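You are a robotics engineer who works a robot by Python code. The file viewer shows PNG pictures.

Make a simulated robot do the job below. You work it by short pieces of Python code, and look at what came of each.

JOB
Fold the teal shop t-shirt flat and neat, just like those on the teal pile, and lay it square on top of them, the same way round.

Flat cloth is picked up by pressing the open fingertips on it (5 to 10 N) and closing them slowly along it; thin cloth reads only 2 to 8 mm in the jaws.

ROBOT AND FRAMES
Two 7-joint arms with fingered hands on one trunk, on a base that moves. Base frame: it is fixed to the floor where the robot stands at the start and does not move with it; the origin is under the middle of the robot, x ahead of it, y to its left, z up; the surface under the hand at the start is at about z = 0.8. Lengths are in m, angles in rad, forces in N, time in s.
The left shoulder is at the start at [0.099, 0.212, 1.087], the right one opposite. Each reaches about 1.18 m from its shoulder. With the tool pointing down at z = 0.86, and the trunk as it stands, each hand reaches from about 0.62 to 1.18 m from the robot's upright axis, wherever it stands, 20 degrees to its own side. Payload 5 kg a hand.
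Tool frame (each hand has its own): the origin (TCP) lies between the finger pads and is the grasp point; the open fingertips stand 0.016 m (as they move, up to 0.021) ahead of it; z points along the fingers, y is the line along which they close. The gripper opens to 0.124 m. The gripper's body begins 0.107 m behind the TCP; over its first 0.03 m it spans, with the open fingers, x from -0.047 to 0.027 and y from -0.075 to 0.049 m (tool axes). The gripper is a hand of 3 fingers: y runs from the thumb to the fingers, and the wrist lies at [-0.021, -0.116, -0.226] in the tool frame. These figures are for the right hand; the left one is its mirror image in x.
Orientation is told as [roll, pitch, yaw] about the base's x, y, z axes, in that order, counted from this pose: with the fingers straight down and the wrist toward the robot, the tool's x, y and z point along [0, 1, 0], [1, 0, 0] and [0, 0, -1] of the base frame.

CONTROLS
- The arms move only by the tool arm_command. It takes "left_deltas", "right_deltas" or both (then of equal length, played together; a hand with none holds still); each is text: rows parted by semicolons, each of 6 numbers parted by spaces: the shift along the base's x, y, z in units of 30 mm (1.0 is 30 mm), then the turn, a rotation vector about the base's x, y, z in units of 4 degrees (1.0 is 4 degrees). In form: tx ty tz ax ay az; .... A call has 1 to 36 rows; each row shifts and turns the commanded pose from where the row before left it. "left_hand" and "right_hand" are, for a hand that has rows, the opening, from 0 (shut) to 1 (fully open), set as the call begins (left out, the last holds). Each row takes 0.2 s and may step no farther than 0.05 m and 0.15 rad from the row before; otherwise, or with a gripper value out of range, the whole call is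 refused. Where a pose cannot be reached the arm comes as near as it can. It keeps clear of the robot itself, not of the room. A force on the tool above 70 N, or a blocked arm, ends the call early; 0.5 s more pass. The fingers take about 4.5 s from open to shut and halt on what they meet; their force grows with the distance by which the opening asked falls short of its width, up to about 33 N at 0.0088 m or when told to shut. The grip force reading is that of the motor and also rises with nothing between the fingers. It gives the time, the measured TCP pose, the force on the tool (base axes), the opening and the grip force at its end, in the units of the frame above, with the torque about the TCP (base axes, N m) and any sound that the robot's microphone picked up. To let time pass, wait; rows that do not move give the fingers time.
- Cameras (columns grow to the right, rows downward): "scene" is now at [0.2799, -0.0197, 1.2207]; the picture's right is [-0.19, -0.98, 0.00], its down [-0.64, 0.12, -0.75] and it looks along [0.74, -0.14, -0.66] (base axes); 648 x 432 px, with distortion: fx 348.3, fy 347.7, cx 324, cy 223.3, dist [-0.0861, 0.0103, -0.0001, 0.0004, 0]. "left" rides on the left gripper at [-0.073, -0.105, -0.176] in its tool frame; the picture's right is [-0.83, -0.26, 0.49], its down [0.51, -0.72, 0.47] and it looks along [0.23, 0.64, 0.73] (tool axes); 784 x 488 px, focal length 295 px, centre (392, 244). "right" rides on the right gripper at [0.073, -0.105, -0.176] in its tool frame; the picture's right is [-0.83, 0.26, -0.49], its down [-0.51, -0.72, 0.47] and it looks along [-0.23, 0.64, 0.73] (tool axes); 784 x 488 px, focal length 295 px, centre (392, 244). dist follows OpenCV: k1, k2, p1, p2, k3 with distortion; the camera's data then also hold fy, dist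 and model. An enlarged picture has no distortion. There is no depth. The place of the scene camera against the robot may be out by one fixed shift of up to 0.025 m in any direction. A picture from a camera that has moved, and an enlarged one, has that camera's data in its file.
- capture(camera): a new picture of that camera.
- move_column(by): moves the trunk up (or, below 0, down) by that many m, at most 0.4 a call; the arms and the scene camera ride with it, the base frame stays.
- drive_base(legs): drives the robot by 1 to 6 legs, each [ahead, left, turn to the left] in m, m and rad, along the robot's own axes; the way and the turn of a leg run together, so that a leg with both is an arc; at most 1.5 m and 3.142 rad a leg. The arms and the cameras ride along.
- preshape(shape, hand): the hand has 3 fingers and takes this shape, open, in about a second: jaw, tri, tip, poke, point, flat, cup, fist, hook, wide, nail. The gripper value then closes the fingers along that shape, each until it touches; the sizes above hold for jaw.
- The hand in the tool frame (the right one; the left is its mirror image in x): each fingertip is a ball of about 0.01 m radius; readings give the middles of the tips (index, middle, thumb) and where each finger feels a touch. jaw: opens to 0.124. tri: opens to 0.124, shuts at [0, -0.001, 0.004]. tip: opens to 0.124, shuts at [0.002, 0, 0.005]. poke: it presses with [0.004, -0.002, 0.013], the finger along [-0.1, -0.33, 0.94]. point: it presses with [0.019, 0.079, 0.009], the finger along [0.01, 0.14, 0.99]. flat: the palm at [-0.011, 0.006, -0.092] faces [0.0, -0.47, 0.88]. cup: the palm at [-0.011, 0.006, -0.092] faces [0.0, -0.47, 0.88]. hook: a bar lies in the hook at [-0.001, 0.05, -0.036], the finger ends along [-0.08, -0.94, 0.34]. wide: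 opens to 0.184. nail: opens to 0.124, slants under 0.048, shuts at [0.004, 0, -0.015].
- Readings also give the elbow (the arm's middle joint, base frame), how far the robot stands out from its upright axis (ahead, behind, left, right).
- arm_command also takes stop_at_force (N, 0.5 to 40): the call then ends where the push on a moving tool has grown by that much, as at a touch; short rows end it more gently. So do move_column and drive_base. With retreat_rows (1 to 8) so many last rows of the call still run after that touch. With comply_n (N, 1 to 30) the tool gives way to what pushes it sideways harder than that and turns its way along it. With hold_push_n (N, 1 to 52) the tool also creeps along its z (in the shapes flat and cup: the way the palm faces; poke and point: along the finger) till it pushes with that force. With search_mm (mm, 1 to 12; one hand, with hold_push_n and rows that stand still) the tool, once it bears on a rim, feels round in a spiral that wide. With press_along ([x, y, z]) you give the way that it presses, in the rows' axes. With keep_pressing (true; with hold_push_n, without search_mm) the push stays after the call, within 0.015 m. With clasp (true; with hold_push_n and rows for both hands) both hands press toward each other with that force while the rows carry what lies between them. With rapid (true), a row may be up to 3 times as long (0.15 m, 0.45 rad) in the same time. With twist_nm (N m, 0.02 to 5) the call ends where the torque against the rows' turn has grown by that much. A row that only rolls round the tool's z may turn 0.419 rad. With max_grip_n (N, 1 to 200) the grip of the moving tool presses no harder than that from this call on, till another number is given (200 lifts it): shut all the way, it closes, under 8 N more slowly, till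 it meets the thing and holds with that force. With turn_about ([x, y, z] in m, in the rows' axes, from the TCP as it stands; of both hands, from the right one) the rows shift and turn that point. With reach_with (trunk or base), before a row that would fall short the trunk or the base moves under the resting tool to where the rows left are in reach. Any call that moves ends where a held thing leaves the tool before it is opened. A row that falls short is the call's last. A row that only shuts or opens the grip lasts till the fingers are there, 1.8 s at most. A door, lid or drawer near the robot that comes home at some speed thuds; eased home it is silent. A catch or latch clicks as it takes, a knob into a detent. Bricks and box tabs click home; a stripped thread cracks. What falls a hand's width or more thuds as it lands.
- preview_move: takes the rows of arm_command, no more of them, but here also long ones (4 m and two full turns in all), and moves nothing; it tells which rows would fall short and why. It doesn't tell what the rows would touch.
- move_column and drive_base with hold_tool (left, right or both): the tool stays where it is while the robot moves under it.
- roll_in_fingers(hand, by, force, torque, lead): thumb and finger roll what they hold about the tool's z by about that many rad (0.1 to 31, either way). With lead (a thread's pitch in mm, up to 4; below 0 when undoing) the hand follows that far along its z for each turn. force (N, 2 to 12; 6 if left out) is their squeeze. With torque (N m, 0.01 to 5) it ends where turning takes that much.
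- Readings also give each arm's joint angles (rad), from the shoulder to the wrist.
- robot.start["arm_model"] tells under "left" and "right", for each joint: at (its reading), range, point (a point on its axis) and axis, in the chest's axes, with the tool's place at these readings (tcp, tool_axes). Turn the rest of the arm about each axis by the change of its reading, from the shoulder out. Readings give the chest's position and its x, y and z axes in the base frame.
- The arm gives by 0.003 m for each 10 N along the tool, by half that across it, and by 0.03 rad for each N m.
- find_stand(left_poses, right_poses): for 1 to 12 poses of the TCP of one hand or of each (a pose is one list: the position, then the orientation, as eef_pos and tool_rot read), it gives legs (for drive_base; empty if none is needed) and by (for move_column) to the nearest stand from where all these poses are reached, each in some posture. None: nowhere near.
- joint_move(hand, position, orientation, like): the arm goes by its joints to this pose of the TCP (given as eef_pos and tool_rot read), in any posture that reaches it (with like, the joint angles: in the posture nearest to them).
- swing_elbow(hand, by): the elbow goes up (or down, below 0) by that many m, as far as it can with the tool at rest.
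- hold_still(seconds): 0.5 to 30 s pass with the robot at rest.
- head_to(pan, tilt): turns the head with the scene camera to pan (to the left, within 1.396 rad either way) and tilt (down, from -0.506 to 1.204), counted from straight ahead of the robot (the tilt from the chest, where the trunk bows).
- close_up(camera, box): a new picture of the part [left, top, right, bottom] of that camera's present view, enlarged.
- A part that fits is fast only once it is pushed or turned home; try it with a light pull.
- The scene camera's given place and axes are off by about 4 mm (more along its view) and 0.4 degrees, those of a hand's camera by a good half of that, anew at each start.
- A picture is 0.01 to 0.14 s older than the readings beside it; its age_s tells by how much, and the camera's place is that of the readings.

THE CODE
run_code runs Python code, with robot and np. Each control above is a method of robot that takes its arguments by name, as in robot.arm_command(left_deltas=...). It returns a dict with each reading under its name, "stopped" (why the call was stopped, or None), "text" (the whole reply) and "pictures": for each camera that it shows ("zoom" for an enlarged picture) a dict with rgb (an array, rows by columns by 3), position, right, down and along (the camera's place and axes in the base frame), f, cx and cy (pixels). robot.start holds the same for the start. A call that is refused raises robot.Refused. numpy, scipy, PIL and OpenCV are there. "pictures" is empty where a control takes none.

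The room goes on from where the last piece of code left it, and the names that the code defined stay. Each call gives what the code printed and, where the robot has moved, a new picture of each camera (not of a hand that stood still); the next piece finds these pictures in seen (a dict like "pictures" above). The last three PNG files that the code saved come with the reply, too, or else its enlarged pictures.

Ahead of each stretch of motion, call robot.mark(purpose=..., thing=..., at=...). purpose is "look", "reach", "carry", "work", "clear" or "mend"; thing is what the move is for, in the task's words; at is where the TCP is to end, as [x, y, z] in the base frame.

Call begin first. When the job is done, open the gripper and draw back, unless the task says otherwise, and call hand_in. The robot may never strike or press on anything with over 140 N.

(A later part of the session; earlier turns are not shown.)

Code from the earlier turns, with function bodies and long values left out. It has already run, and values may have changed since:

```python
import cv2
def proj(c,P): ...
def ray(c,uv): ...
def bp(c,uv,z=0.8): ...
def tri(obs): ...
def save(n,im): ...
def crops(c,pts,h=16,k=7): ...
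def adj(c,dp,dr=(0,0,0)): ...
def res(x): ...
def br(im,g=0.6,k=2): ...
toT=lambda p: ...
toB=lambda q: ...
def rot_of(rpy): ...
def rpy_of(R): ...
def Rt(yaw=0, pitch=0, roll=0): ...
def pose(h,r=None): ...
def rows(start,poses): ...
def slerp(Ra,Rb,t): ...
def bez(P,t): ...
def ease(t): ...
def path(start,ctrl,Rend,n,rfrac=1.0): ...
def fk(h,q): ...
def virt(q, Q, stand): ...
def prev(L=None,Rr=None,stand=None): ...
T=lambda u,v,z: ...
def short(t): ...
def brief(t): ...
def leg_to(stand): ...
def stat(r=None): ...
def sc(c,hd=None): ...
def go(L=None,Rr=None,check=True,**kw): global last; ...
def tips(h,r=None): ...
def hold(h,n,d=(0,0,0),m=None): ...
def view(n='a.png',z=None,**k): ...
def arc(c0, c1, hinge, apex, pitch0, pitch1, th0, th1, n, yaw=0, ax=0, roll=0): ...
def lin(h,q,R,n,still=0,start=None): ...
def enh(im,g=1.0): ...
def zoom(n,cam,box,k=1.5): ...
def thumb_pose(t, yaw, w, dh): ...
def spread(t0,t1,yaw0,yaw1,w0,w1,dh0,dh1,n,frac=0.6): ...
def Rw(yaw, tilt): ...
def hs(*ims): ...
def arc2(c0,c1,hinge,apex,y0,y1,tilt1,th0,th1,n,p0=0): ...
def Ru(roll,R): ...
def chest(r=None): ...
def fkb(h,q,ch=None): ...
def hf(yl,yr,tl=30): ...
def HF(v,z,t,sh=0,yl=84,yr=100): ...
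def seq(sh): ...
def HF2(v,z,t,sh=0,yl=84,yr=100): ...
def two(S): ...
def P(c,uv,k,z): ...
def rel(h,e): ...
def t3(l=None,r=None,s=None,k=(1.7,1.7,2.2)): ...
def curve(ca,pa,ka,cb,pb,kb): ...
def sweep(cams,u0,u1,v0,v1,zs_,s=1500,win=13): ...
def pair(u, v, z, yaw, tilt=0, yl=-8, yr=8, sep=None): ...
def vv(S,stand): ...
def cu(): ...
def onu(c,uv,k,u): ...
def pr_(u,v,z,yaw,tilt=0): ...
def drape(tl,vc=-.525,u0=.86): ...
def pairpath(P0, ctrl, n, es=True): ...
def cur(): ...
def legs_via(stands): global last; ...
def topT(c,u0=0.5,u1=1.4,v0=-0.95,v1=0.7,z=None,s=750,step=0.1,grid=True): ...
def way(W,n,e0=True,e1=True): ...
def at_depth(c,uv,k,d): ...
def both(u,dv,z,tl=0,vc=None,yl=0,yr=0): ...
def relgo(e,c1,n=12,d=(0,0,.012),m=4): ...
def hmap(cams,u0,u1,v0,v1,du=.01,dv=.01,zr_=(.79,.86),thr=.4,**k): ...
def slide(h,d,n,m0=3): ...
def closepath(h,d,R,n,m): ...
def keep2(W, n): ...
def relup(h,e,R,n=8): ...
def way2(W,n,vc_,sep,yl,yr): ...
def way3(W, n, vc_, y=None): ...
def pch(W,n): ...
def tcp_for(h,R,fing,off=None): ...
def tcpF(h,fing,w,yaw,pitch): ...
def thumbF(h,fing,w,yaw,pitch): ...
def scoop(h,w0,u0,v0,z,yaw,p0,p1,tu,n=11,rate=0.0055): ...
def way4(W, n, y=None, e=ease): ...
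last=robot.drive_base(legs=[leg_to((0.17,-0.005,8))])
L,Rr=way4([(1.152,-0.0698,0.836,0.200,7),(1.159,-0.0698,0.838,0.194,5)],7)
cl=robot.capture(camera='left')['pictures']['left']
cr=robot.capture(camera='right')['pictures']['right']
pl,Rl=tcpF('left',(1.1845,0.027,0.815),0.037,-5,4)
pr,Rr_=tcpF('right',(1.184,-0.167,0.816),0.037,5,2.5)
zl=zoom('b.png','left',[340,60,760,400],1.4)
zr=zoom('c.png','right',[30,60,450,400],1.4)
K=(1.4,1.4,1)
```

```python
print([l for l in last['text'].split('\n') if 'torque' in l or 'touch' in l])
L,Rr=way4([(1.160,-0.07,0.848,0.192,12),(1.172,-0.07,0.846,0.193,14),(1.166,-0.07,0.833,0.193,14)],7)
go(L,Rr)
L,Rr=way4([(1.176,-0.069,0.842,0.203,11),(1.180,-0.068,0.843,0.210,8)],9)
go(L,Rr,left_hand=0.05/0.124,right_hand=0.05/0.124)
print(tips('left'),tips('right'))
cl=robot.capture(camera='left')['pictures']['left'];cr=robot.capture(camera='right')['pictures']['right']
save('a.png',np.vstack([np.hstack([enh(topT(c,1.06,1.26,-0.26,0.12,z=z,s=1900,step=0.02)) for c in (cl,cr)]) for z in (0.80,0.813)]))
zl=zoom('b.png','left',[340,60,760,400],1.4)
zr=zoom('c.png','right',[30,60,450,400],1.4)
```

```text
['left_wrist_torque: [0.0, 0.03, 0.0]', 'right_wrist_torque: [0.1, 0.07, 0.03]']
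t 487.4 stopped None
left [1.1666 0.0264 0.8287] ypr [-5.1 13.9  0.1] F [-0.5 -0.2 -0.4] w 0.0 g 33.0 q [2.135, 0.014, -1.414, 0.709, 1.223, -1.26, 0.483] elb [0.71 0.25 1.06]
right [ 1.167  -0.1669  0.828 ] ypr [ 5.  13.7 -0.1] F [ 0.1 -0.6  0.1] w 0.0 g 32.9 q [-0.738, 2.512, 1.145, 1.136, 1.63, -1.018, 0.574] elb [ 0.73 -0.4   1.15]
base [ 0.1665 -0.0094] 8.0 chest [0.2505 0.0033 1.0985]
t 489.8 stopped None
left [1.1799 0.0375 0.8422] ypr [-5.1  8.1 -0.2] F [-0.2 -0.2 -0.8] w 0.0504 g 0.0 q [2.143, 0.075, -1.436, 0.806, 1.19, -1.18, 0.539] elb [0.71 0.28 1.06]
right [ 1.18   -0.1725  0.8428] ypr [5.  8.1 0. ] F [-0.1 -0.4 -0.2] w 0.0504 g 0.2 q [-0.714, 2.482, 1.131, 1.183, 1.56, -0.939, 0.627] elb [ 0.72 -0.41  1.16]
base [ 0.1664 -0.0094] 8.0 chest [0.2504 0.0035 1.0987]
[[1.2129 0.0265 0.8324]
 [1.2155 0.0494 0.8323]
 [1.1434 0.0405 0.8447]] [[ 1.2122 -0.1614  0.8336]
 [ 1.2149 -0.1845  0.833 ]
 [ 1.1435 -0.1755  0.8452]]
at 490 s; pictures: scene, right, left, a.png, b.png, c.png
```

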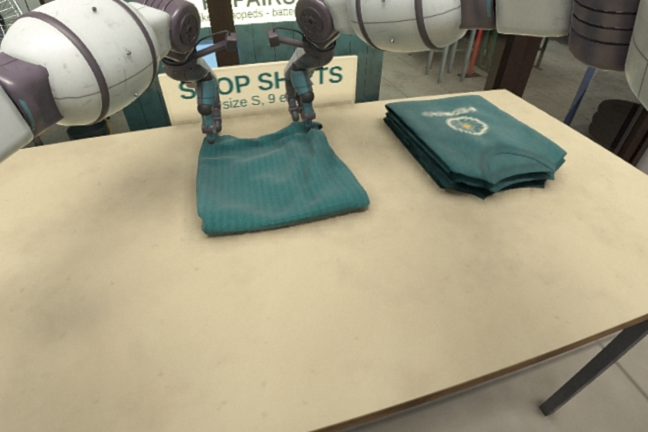

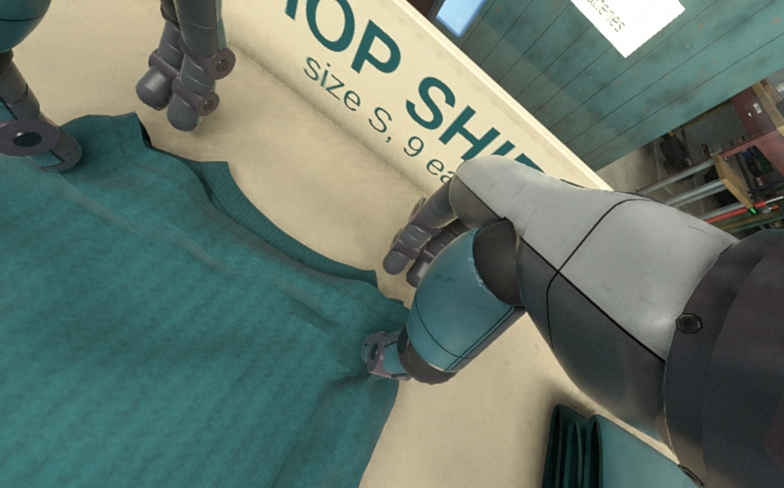

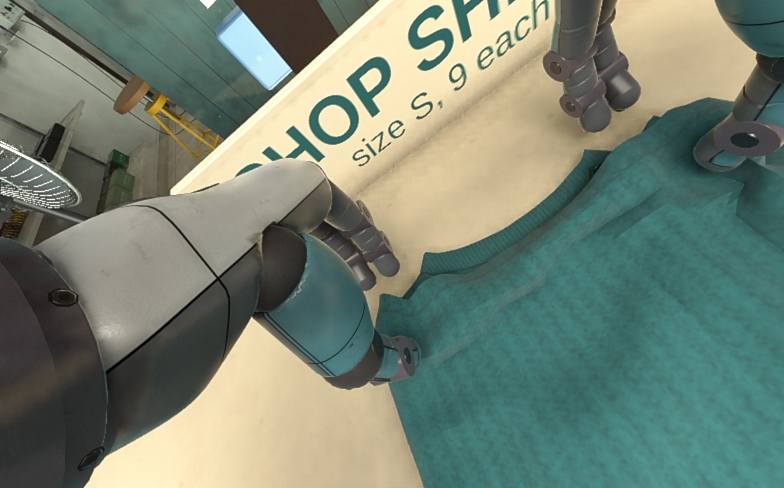

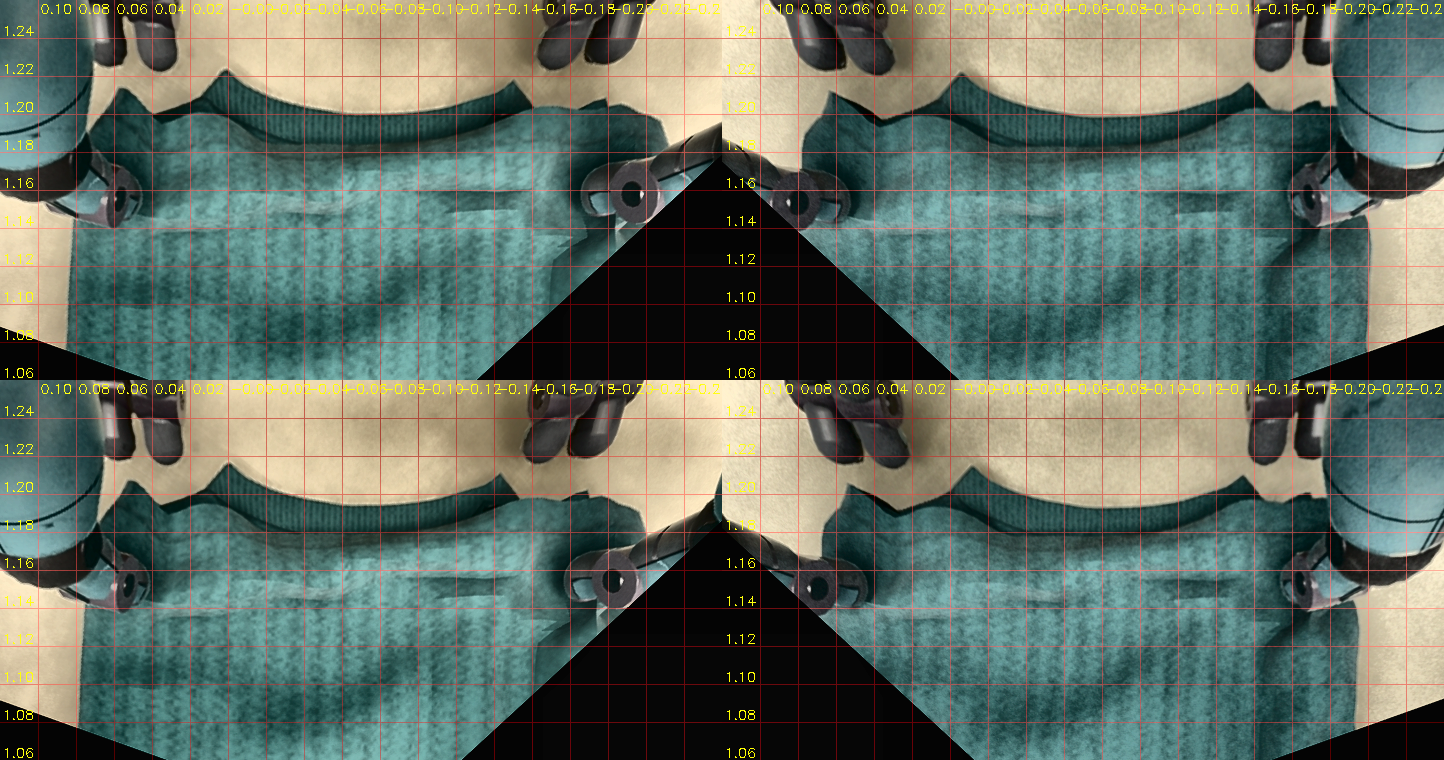

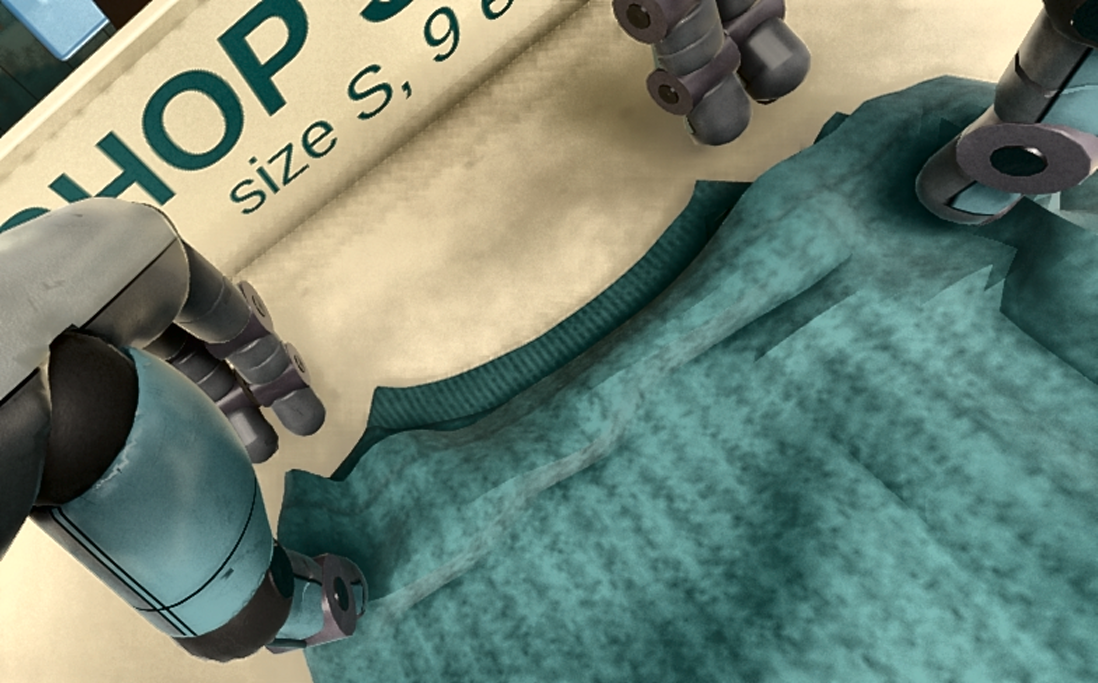

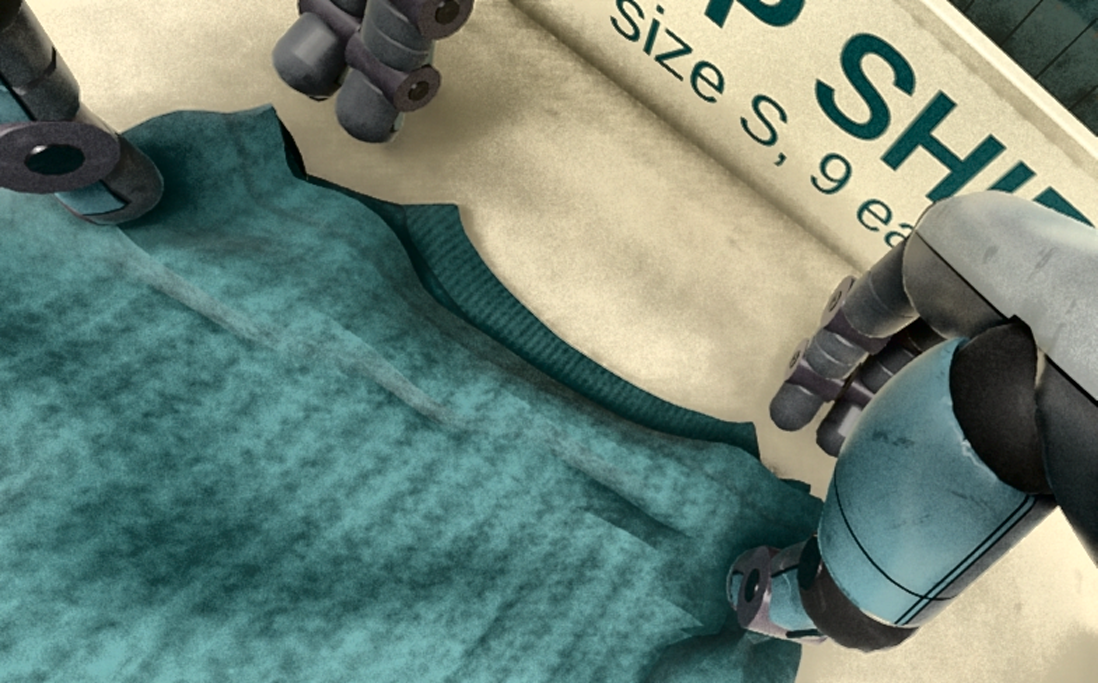

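```python
pl,Rl=tcpF('left',(1.2145,0.038,0.814),0.056,-5,8);pr,Rr_=tcpF('right',(1.2135,-0.173,0.815),0.056,5,7.5)
go(lin('left',pl,Rl,4),lin('right',pr,Rr_,4),left_hand=0.056/0.124,right_hand=0.056/0.124)
go(hold('left',5,(0,0,-0.004),2),hold('right',5,(0,0,-0.004),2),hold_push_n=6)
print(tips('left'),tips('right'));print([l for l in last['text'].split('\n') if 'torque' in l or 'touch' in l])
zl=zoom('b.png','left',[340,60,760,400],1.4)
zr=zoom('c.png','right',[30,60,450,400],1.4)
```

```text
t 490.9 stopped None
left [1.1768 0.0369 0.8245] ypr [-5.1  8.1 -0.2] F [-0.2 -0.1 -0.4] w 0.0547 g 0.1 q [2.121, 0.082, -1.44, 0.824, 1.173, -1.169, 0.553] elb [0.71 0.28 1.05]
right [ 1.1757 -0.1731  0.8251] ypr [ 5.   7.7 -0.2] F [-0.  -0.8  0.1] w 0.055 g 0.1 q [-0.724, 2.473, 1.115, 1.21, 1.532, -0.909, 0.66] elb [ 0.72 -0.42  1.16]
base [ 0.1664 -0.0094] 8.0 chest [0.2504 0.0035 1.0987]
t 492.3 stopped None
left [1.1763 0.0373 0.8183] ypr [-5.1  7.5 -0.4] F [1.6 1.2 5.4] w 0.0557 g 0.2 q [2.11, 0.089, -1.44, 0.834, 1.161, -1.154, 0.564] elb [0.71 0.29 1.05]
right [ 1.1754 -0.173   0.8193] ypr [4.9 7.3 0. ] F [ 0.3 -2.   6.2] w 0.0554 g 0.0 q [-0.731, 2.473, 1.11, 1.211, 1.525, -0.895, 0.668] elb [ 0.72 -0.42  1.15]
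base [ 0.1664 -0.0094] 8.0 chest [0.2492 0.0033 1.099 ]
  > left_touch: [[-0.0145, 0.0404, 0.0165], -, -]
[[1.2129 0.0248 0.8091]
 [1.214  0.0497 0.8083]
 [1.137  0.0406 0.8192]] [[ 1.2108 -0.161   0.8099]
 [ 1.2141 -0.185   0.8097]
 [ 1.1367 -0.176   0.8196]]
['left_wrist_torque: [-0.25, -0.24, 0.06]', 'left_touch: [[-0.0145, 0.0404, 0.0165], -, -]', 'right_wrist_torque: [0.06, -0.14, 0.0]']
at 493 s; pictures: scene, right, left, b.png, c.png
```

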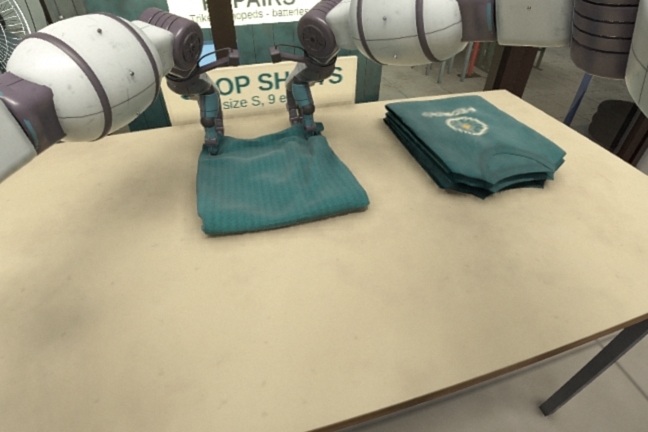

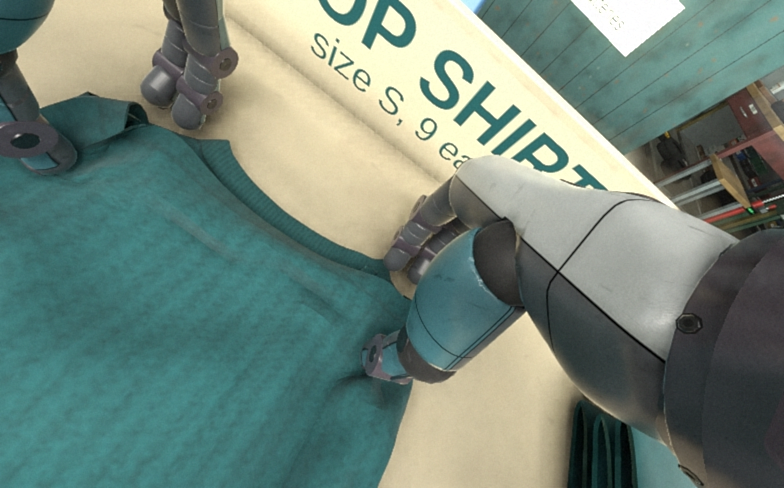

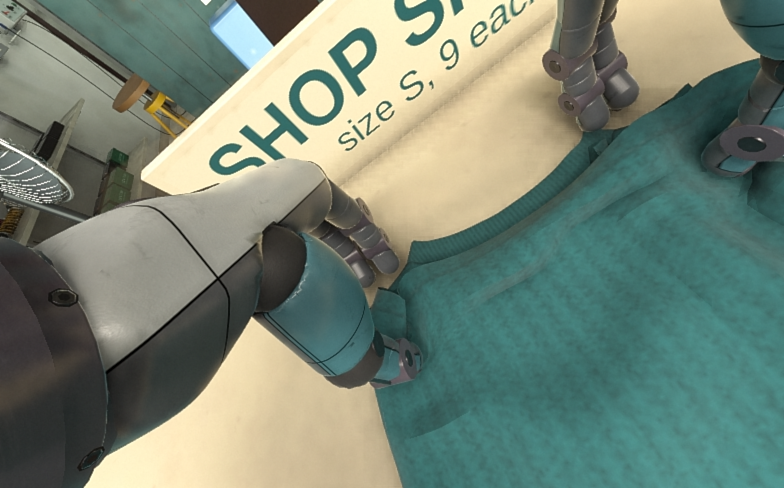

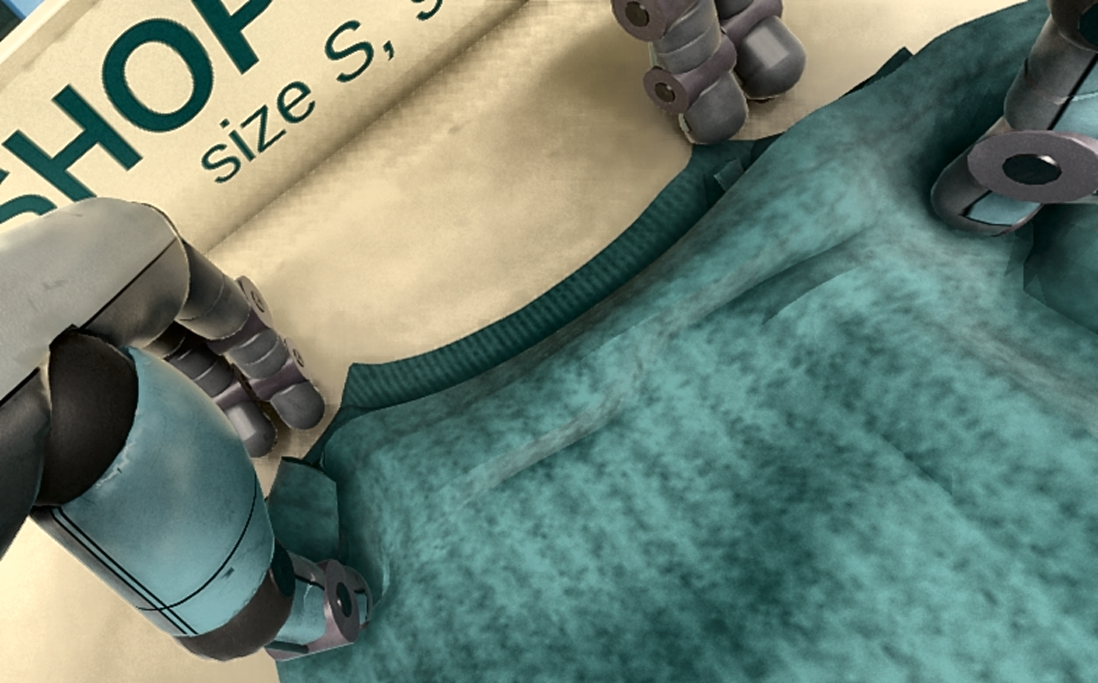

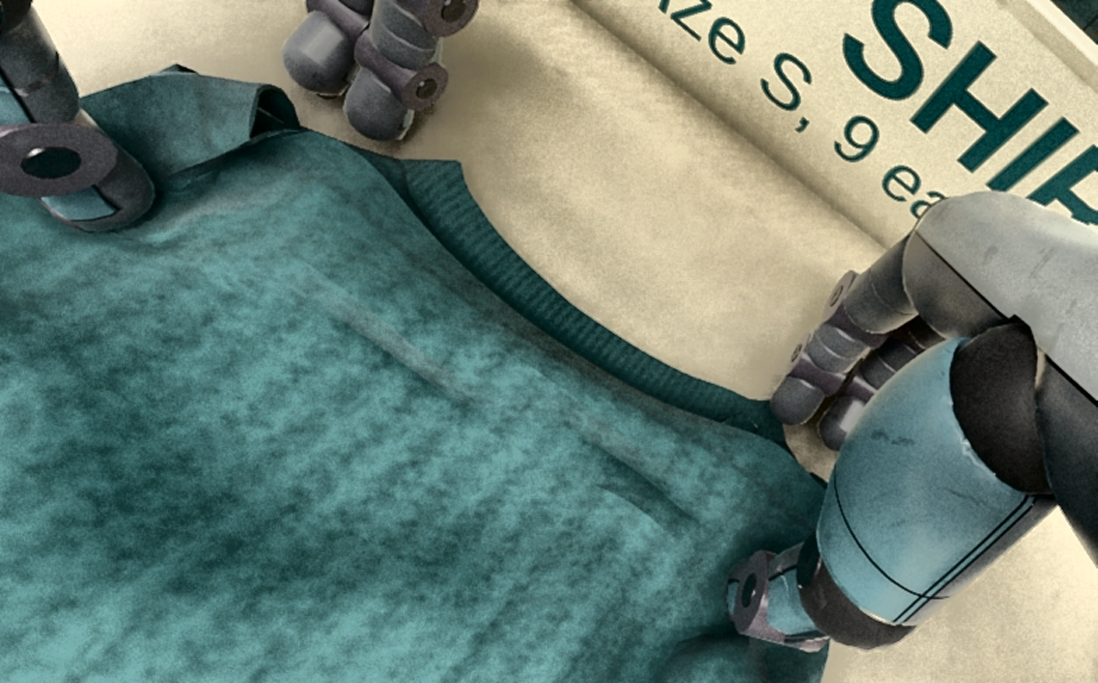

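```python
def sweep(h,yaw,w0,n=13,du=-0.018,dz=-0.0018,dzt=0.0098,pmax=21):
    p,R=pose(h);o=[];m=w0/0.0055
    for k in range(1,n+1):
        f=min(1,k/m);d=0.0213+w0*(1-f);pt=min(pmax,np.degrees(np.arcsin(dzt/d)))
        o.append((p+toB((du*f,0,dz*f)),Rt(yaw,pt)))
    return o
L,Rr=sweep('left',-5,0.056),sweep('right',5,0.056)
print(brief(prev(L,Rr)))
go(L,Rr,left_hand=0,right_hand=0,hold_push_n=7)
print(tips('left'),tips('right'));print([l for l in last['text'].split('\n') if 'torque' in l or 'touch' in l])
zl=zoom('b.png','left',[340,60,760,400],1.4)
zr=zoom('c.png','right',[30,60,450,400],1.4)
```

```text
OK
t 495.9 stopped None
left [1.1573 0.0369 0.8169] ypr [-4.7 21.5  0.6] F [ 0.3 -0.2  4.3] w 0.0 g 32.6 q [2.138, -0.091, -1.395, 0.468, 1.283, -1.346, 0.335] elb [0.72 0.2  1.06]
right [ 1.1567 -0.1727  0.8184] ypr [ 4.8 21.3 -0. ] F [-1.  -0.9  6.6] w 0.0 g 32.9 q [-0.768, 2.56, 1.15, 1.016, 1.745, -1.129, 0.468] elb [ 0.74 -0.38  1.14]
base [ 0.1664 -0.0094] 8.0 chest [0.249  0.0034 1.099 ]
[[1.1605 0.0265 0.8091]
 [1.1605 0.0544 0.8115]
 [1.1404 0.0382 0.819 ]] [[ 1.1582 -0.1627  0.812 ]
 [ 1.1617 -0.1876  0.8108]
 [ 1.1399 -0.1742  0.8192]]
['left_wrist_torque: [-0.1, 0.03, -0.02]', 'right_wrist_torque: [0.1, 0.13, 0.0]']
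at 497 s; pictures: scene, right, left, b.png, c.png
```

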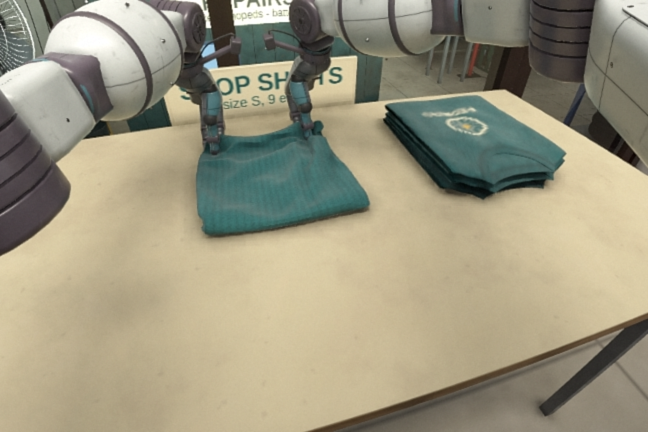

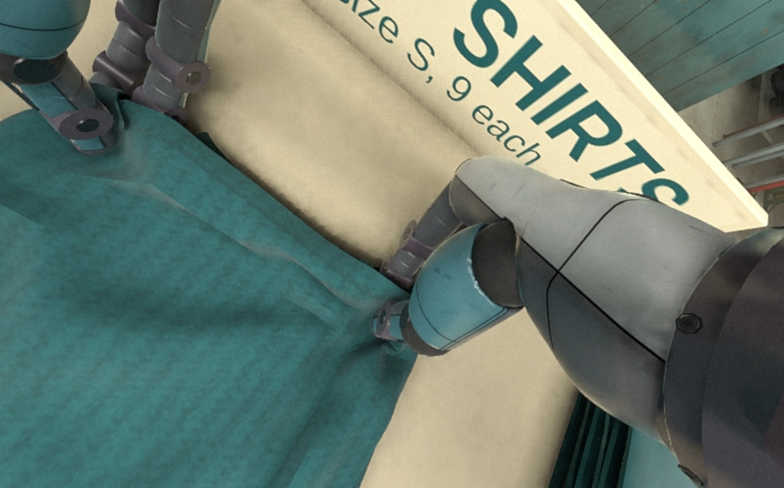

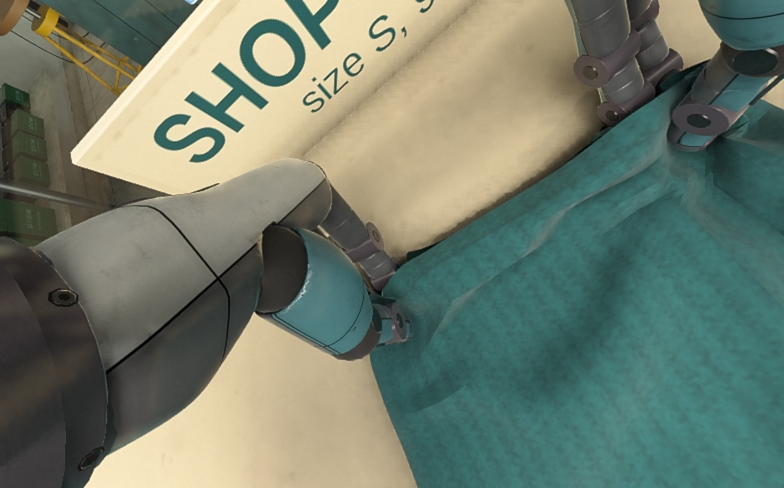

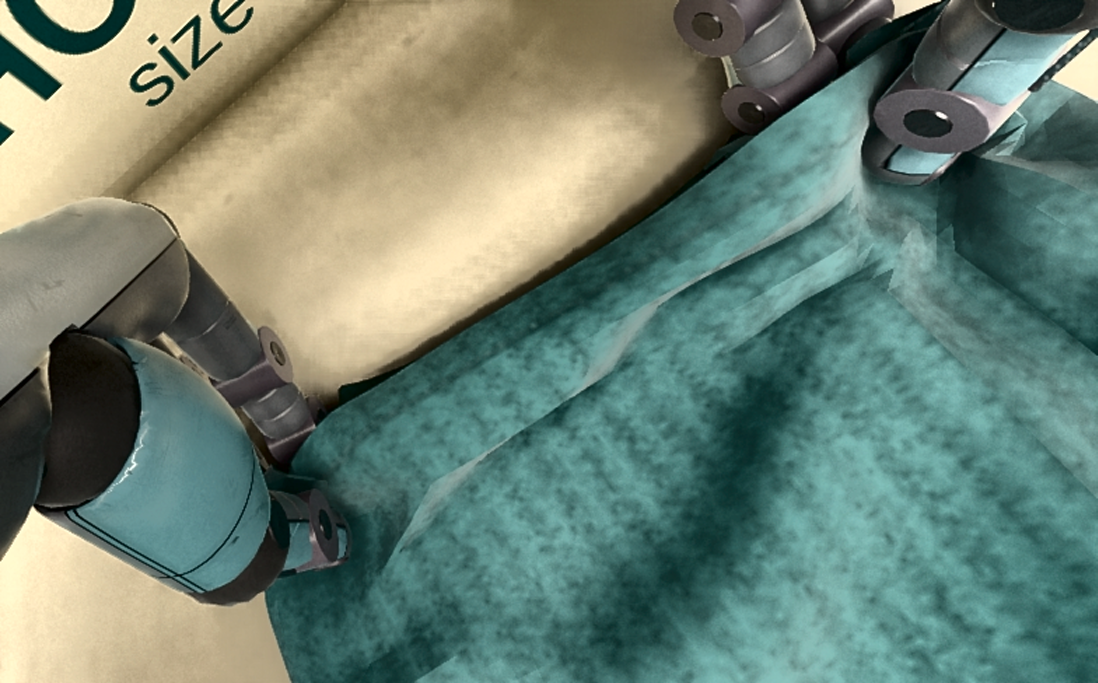

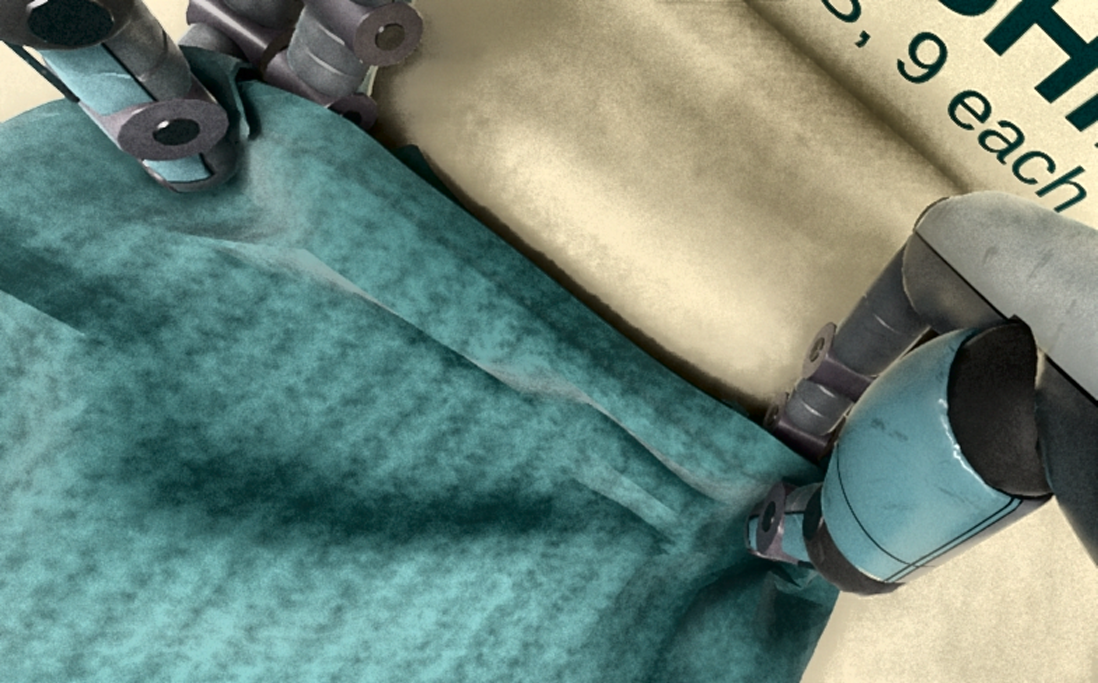

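```python
robot.mark(purpose='carry',thing='folded teal t-shirt, turn it print up',at=list(map(float,T(0.90,-0.173,1.17))))
L,Rr=way4([(1.154,-0.068,0.845,0.21,16),(1.142,-0.068,0.89,0.211,8)],6)
go(L,Rr)
print(tips('left'),tips('right'))
zl=zoom('b.png','left',[340,60,760,400],1.4)
zr=zoom('c.png','right',[30,60,450,400],1.4)
zs=zoom('a.png','scene',[160,60,400,260],1.6)
```

```text
t 498.2 stopped None
left [1.1421 0.0376 0.8864] ypr [-4.9  8.   0. ] F [-0.5 -0.5 -0.7] w 0.0 g 32.6 q [2.169, 0.166, -1.407, 1.023, 1.159, -1.279, 0.651] elb [0.7  0.33 1.08]
right [ 1.1425 -0.173   0.8864] ypr [4.8 7.9 0. ] F [-0.3 -0.1 -0.3] w 0.0 g 33.4 q [-0.611, 2.417, 1.098, 1.339, 1.543, -0.983, 0.709] elb [ 0.7  -0.44  1.19]
base [ 0.1664 -0.0094] 8.1 chest [0.2505 0.0034 1.0987]
[[1.1477 0.0285 0.8798]
 [1.1464 0.0528 0.8801]
 [1.1265 0.04   0.8839]] [[ 1.1472 -0.1638  0.88  ]
 [ 1.1487 -0.1888  0.8807]
 [ 1.1265 -0.1744  0.8844]]
at 498 s; pictures: scene, right, left, b.png, c.png, a.png
```

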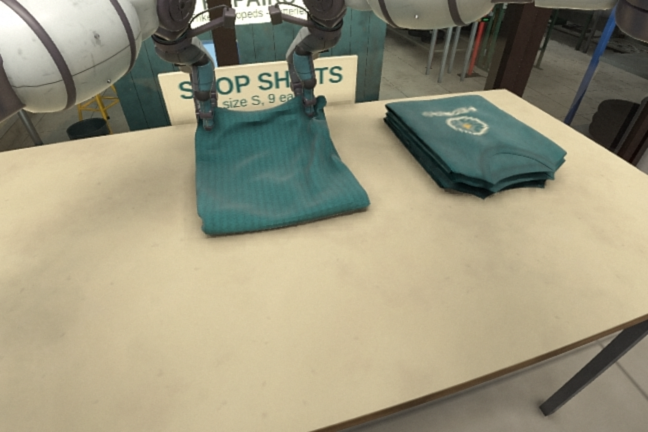

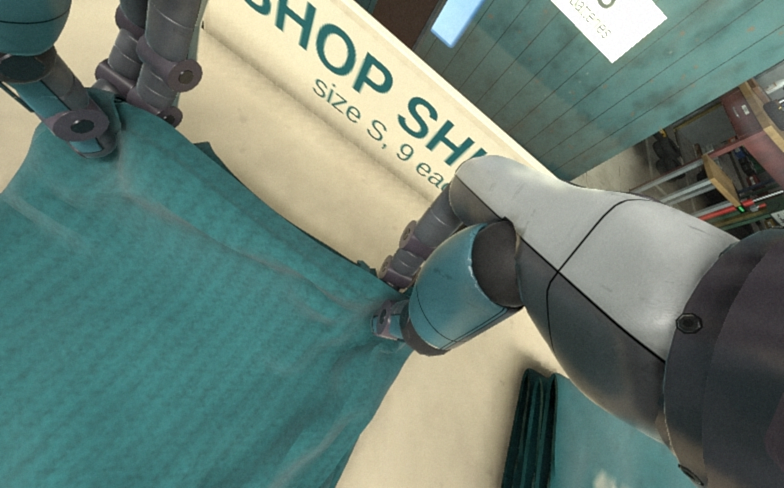

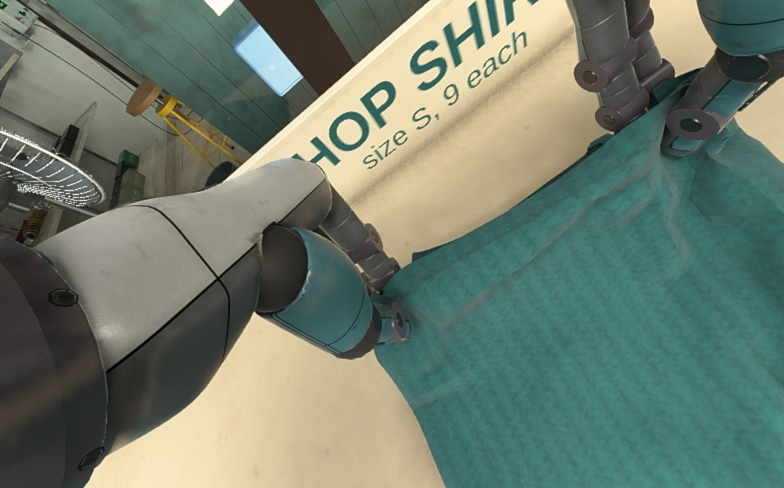

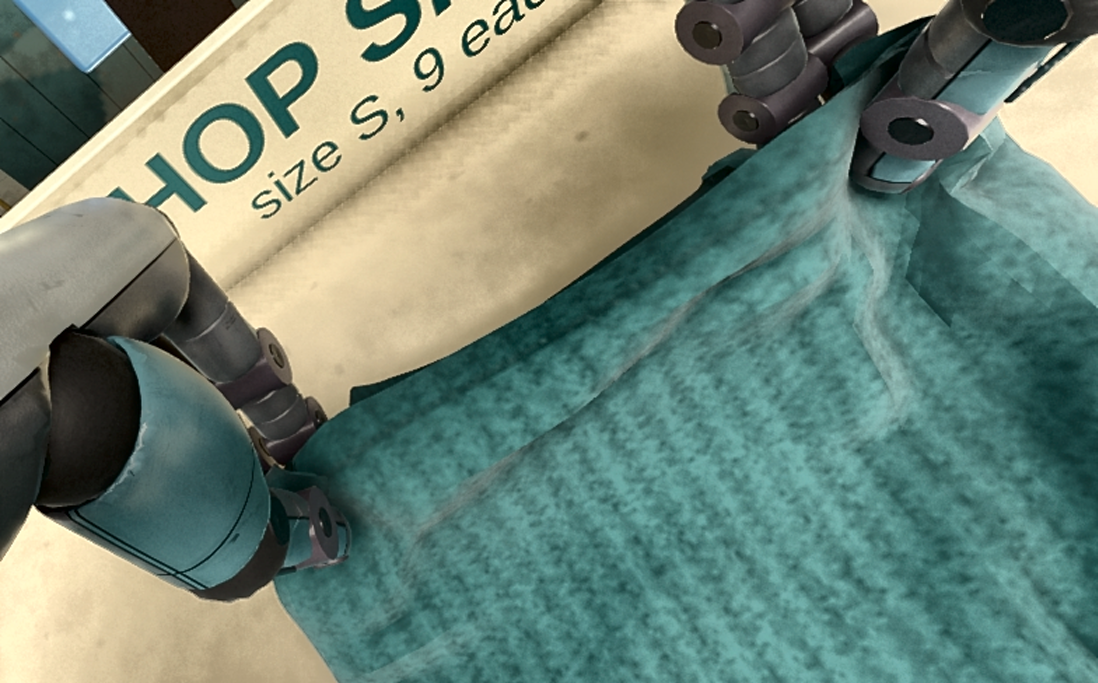

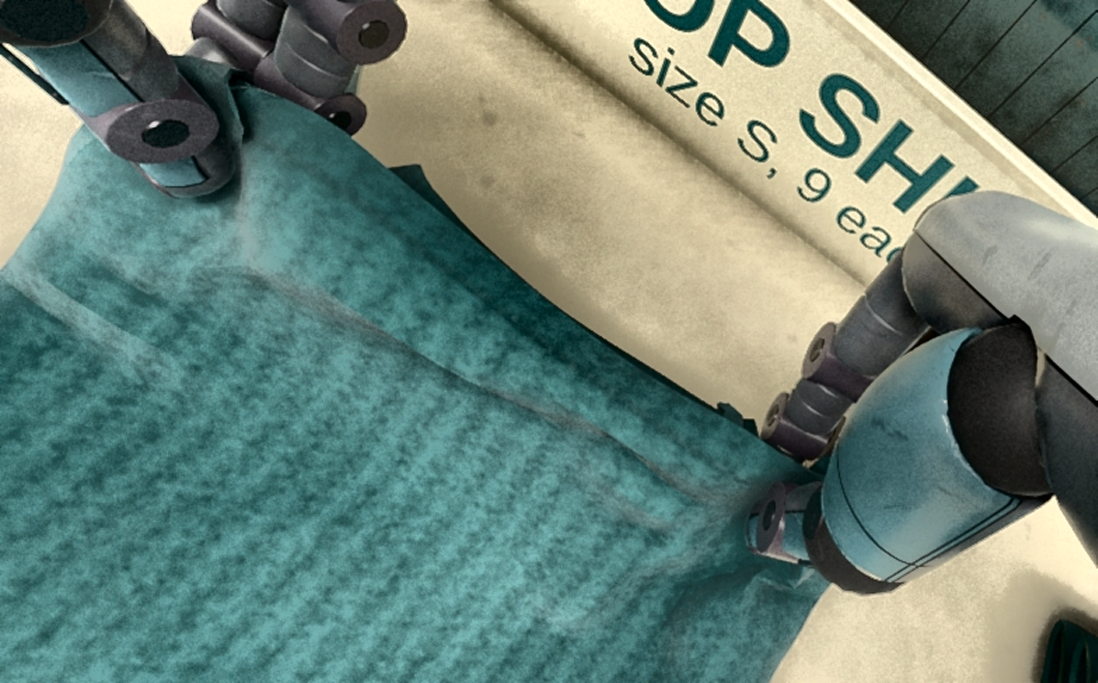

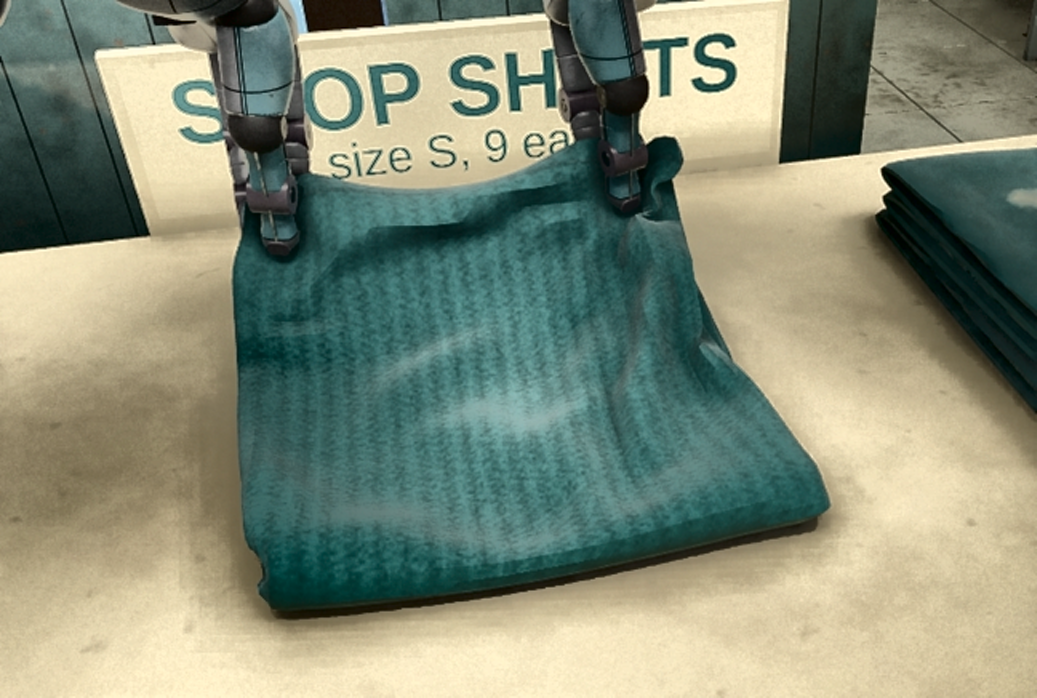

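```python
K=(1.4,1.4,1)
print('L tip',t3(l=(352,387),r=(420,164),k=K))
print('R tip',t3(l=(742,149),r=(752,419),k=K))
def PP(u,v,z,p,sep=0.211): return ((T(u,v+sep/2,z),Rt(-5,p)),(T(u,v-sep/2,z),Rt(5,p)))
print('hang',brief(prev(*two([PP(1.08,-0.068,1.0,0),PP(0.95,-0.068,1.14,-10),PP(0.9,-0.068,1.16,-12)]))))
st=(0.262,-0.43,8)
print('c',brief(prev(*two(vv([PP(1.0,-0.517,1.22,-12),PP(1.22,-0.517,1.21,-12),PP(1.1,-0.517,1.1,-15),PP(1.0,-0.517,0.98,-20),PP(0.91,-0.517,0.885,-25)],st)))))
```

```text
L tip (array([1.1875, 0.0097, 0.8513]), array([0.0007, 0.0007]))
R tip (array([ 1.1655, -0.151 ,  0.872 ]), array([0.0002, 0.0002]))
hang OK
c r:row 5 (row 5: joint 4 at its end (1 is at the shoulder); short by 0.039 m and 0.035 r
at 498 s; pictures: scene
```

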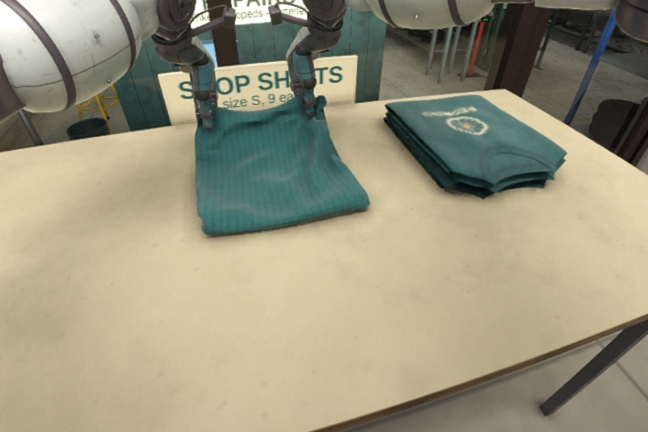

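```python
robot.mark(purpose='carry',thing='folded teal t-shirt, turn it print up in front of the pile',at=list(map(float,T(0.505,-0.622,0.805))))
L,Rr=way4([(1.125,-0.068,0.97,0.212,0),(1.112,-0.068,1.08,0.212,-8),(1.11,-0.068,1.185,0.212,-12)],16)
go(L,Rr)
zs=zoom('a.png','scene',[100,0,480,260],1.6)
cl=robot.capture(camera='left')['pictures']['left'];save('b.png',cv2.resize(enh(cl['rgb']),None,fx=1.5,fy=1.5,interpolation=cv2.INTER_CUBIC))
cr=robot.capture(camera='right')['pictures']['right'];save('c.png',cv2.resize(enh(cr['rgb']),None,fx=1.5,fy=1.5,interpolation=cv2.INTER_CUBIC))
```

```text
t 501.9 stopped None
left [1.1097 0.0379 1.1844] ypr [ -4.9 -11.9   0.1] F [-0.4 -0.1 -1. ] w 0.0 g 33.1 q [2.442, 0.269, -1.288, 1.257, 1.094, -1.351, 0.764] elb [0.67 0.37 1.21]
right [ 1.1102 -0.1743  1.1853] ypr [  4.8 -11.8  -0.4] F [-0.3 -0.2 -1.3] w 0.0 g 33.3 q [-0.257, 2.328, 1.183, 1.503, 1.438, -1.086, 0.787] elb [ 0.62 -0.49  1.3 ]
base [ 0.1664 -0.0094] 8.0 chest [0.2503 0.0037 1.0972]
at 504 s; pictures: scene, right, left, a.png, b.png, c.png
```

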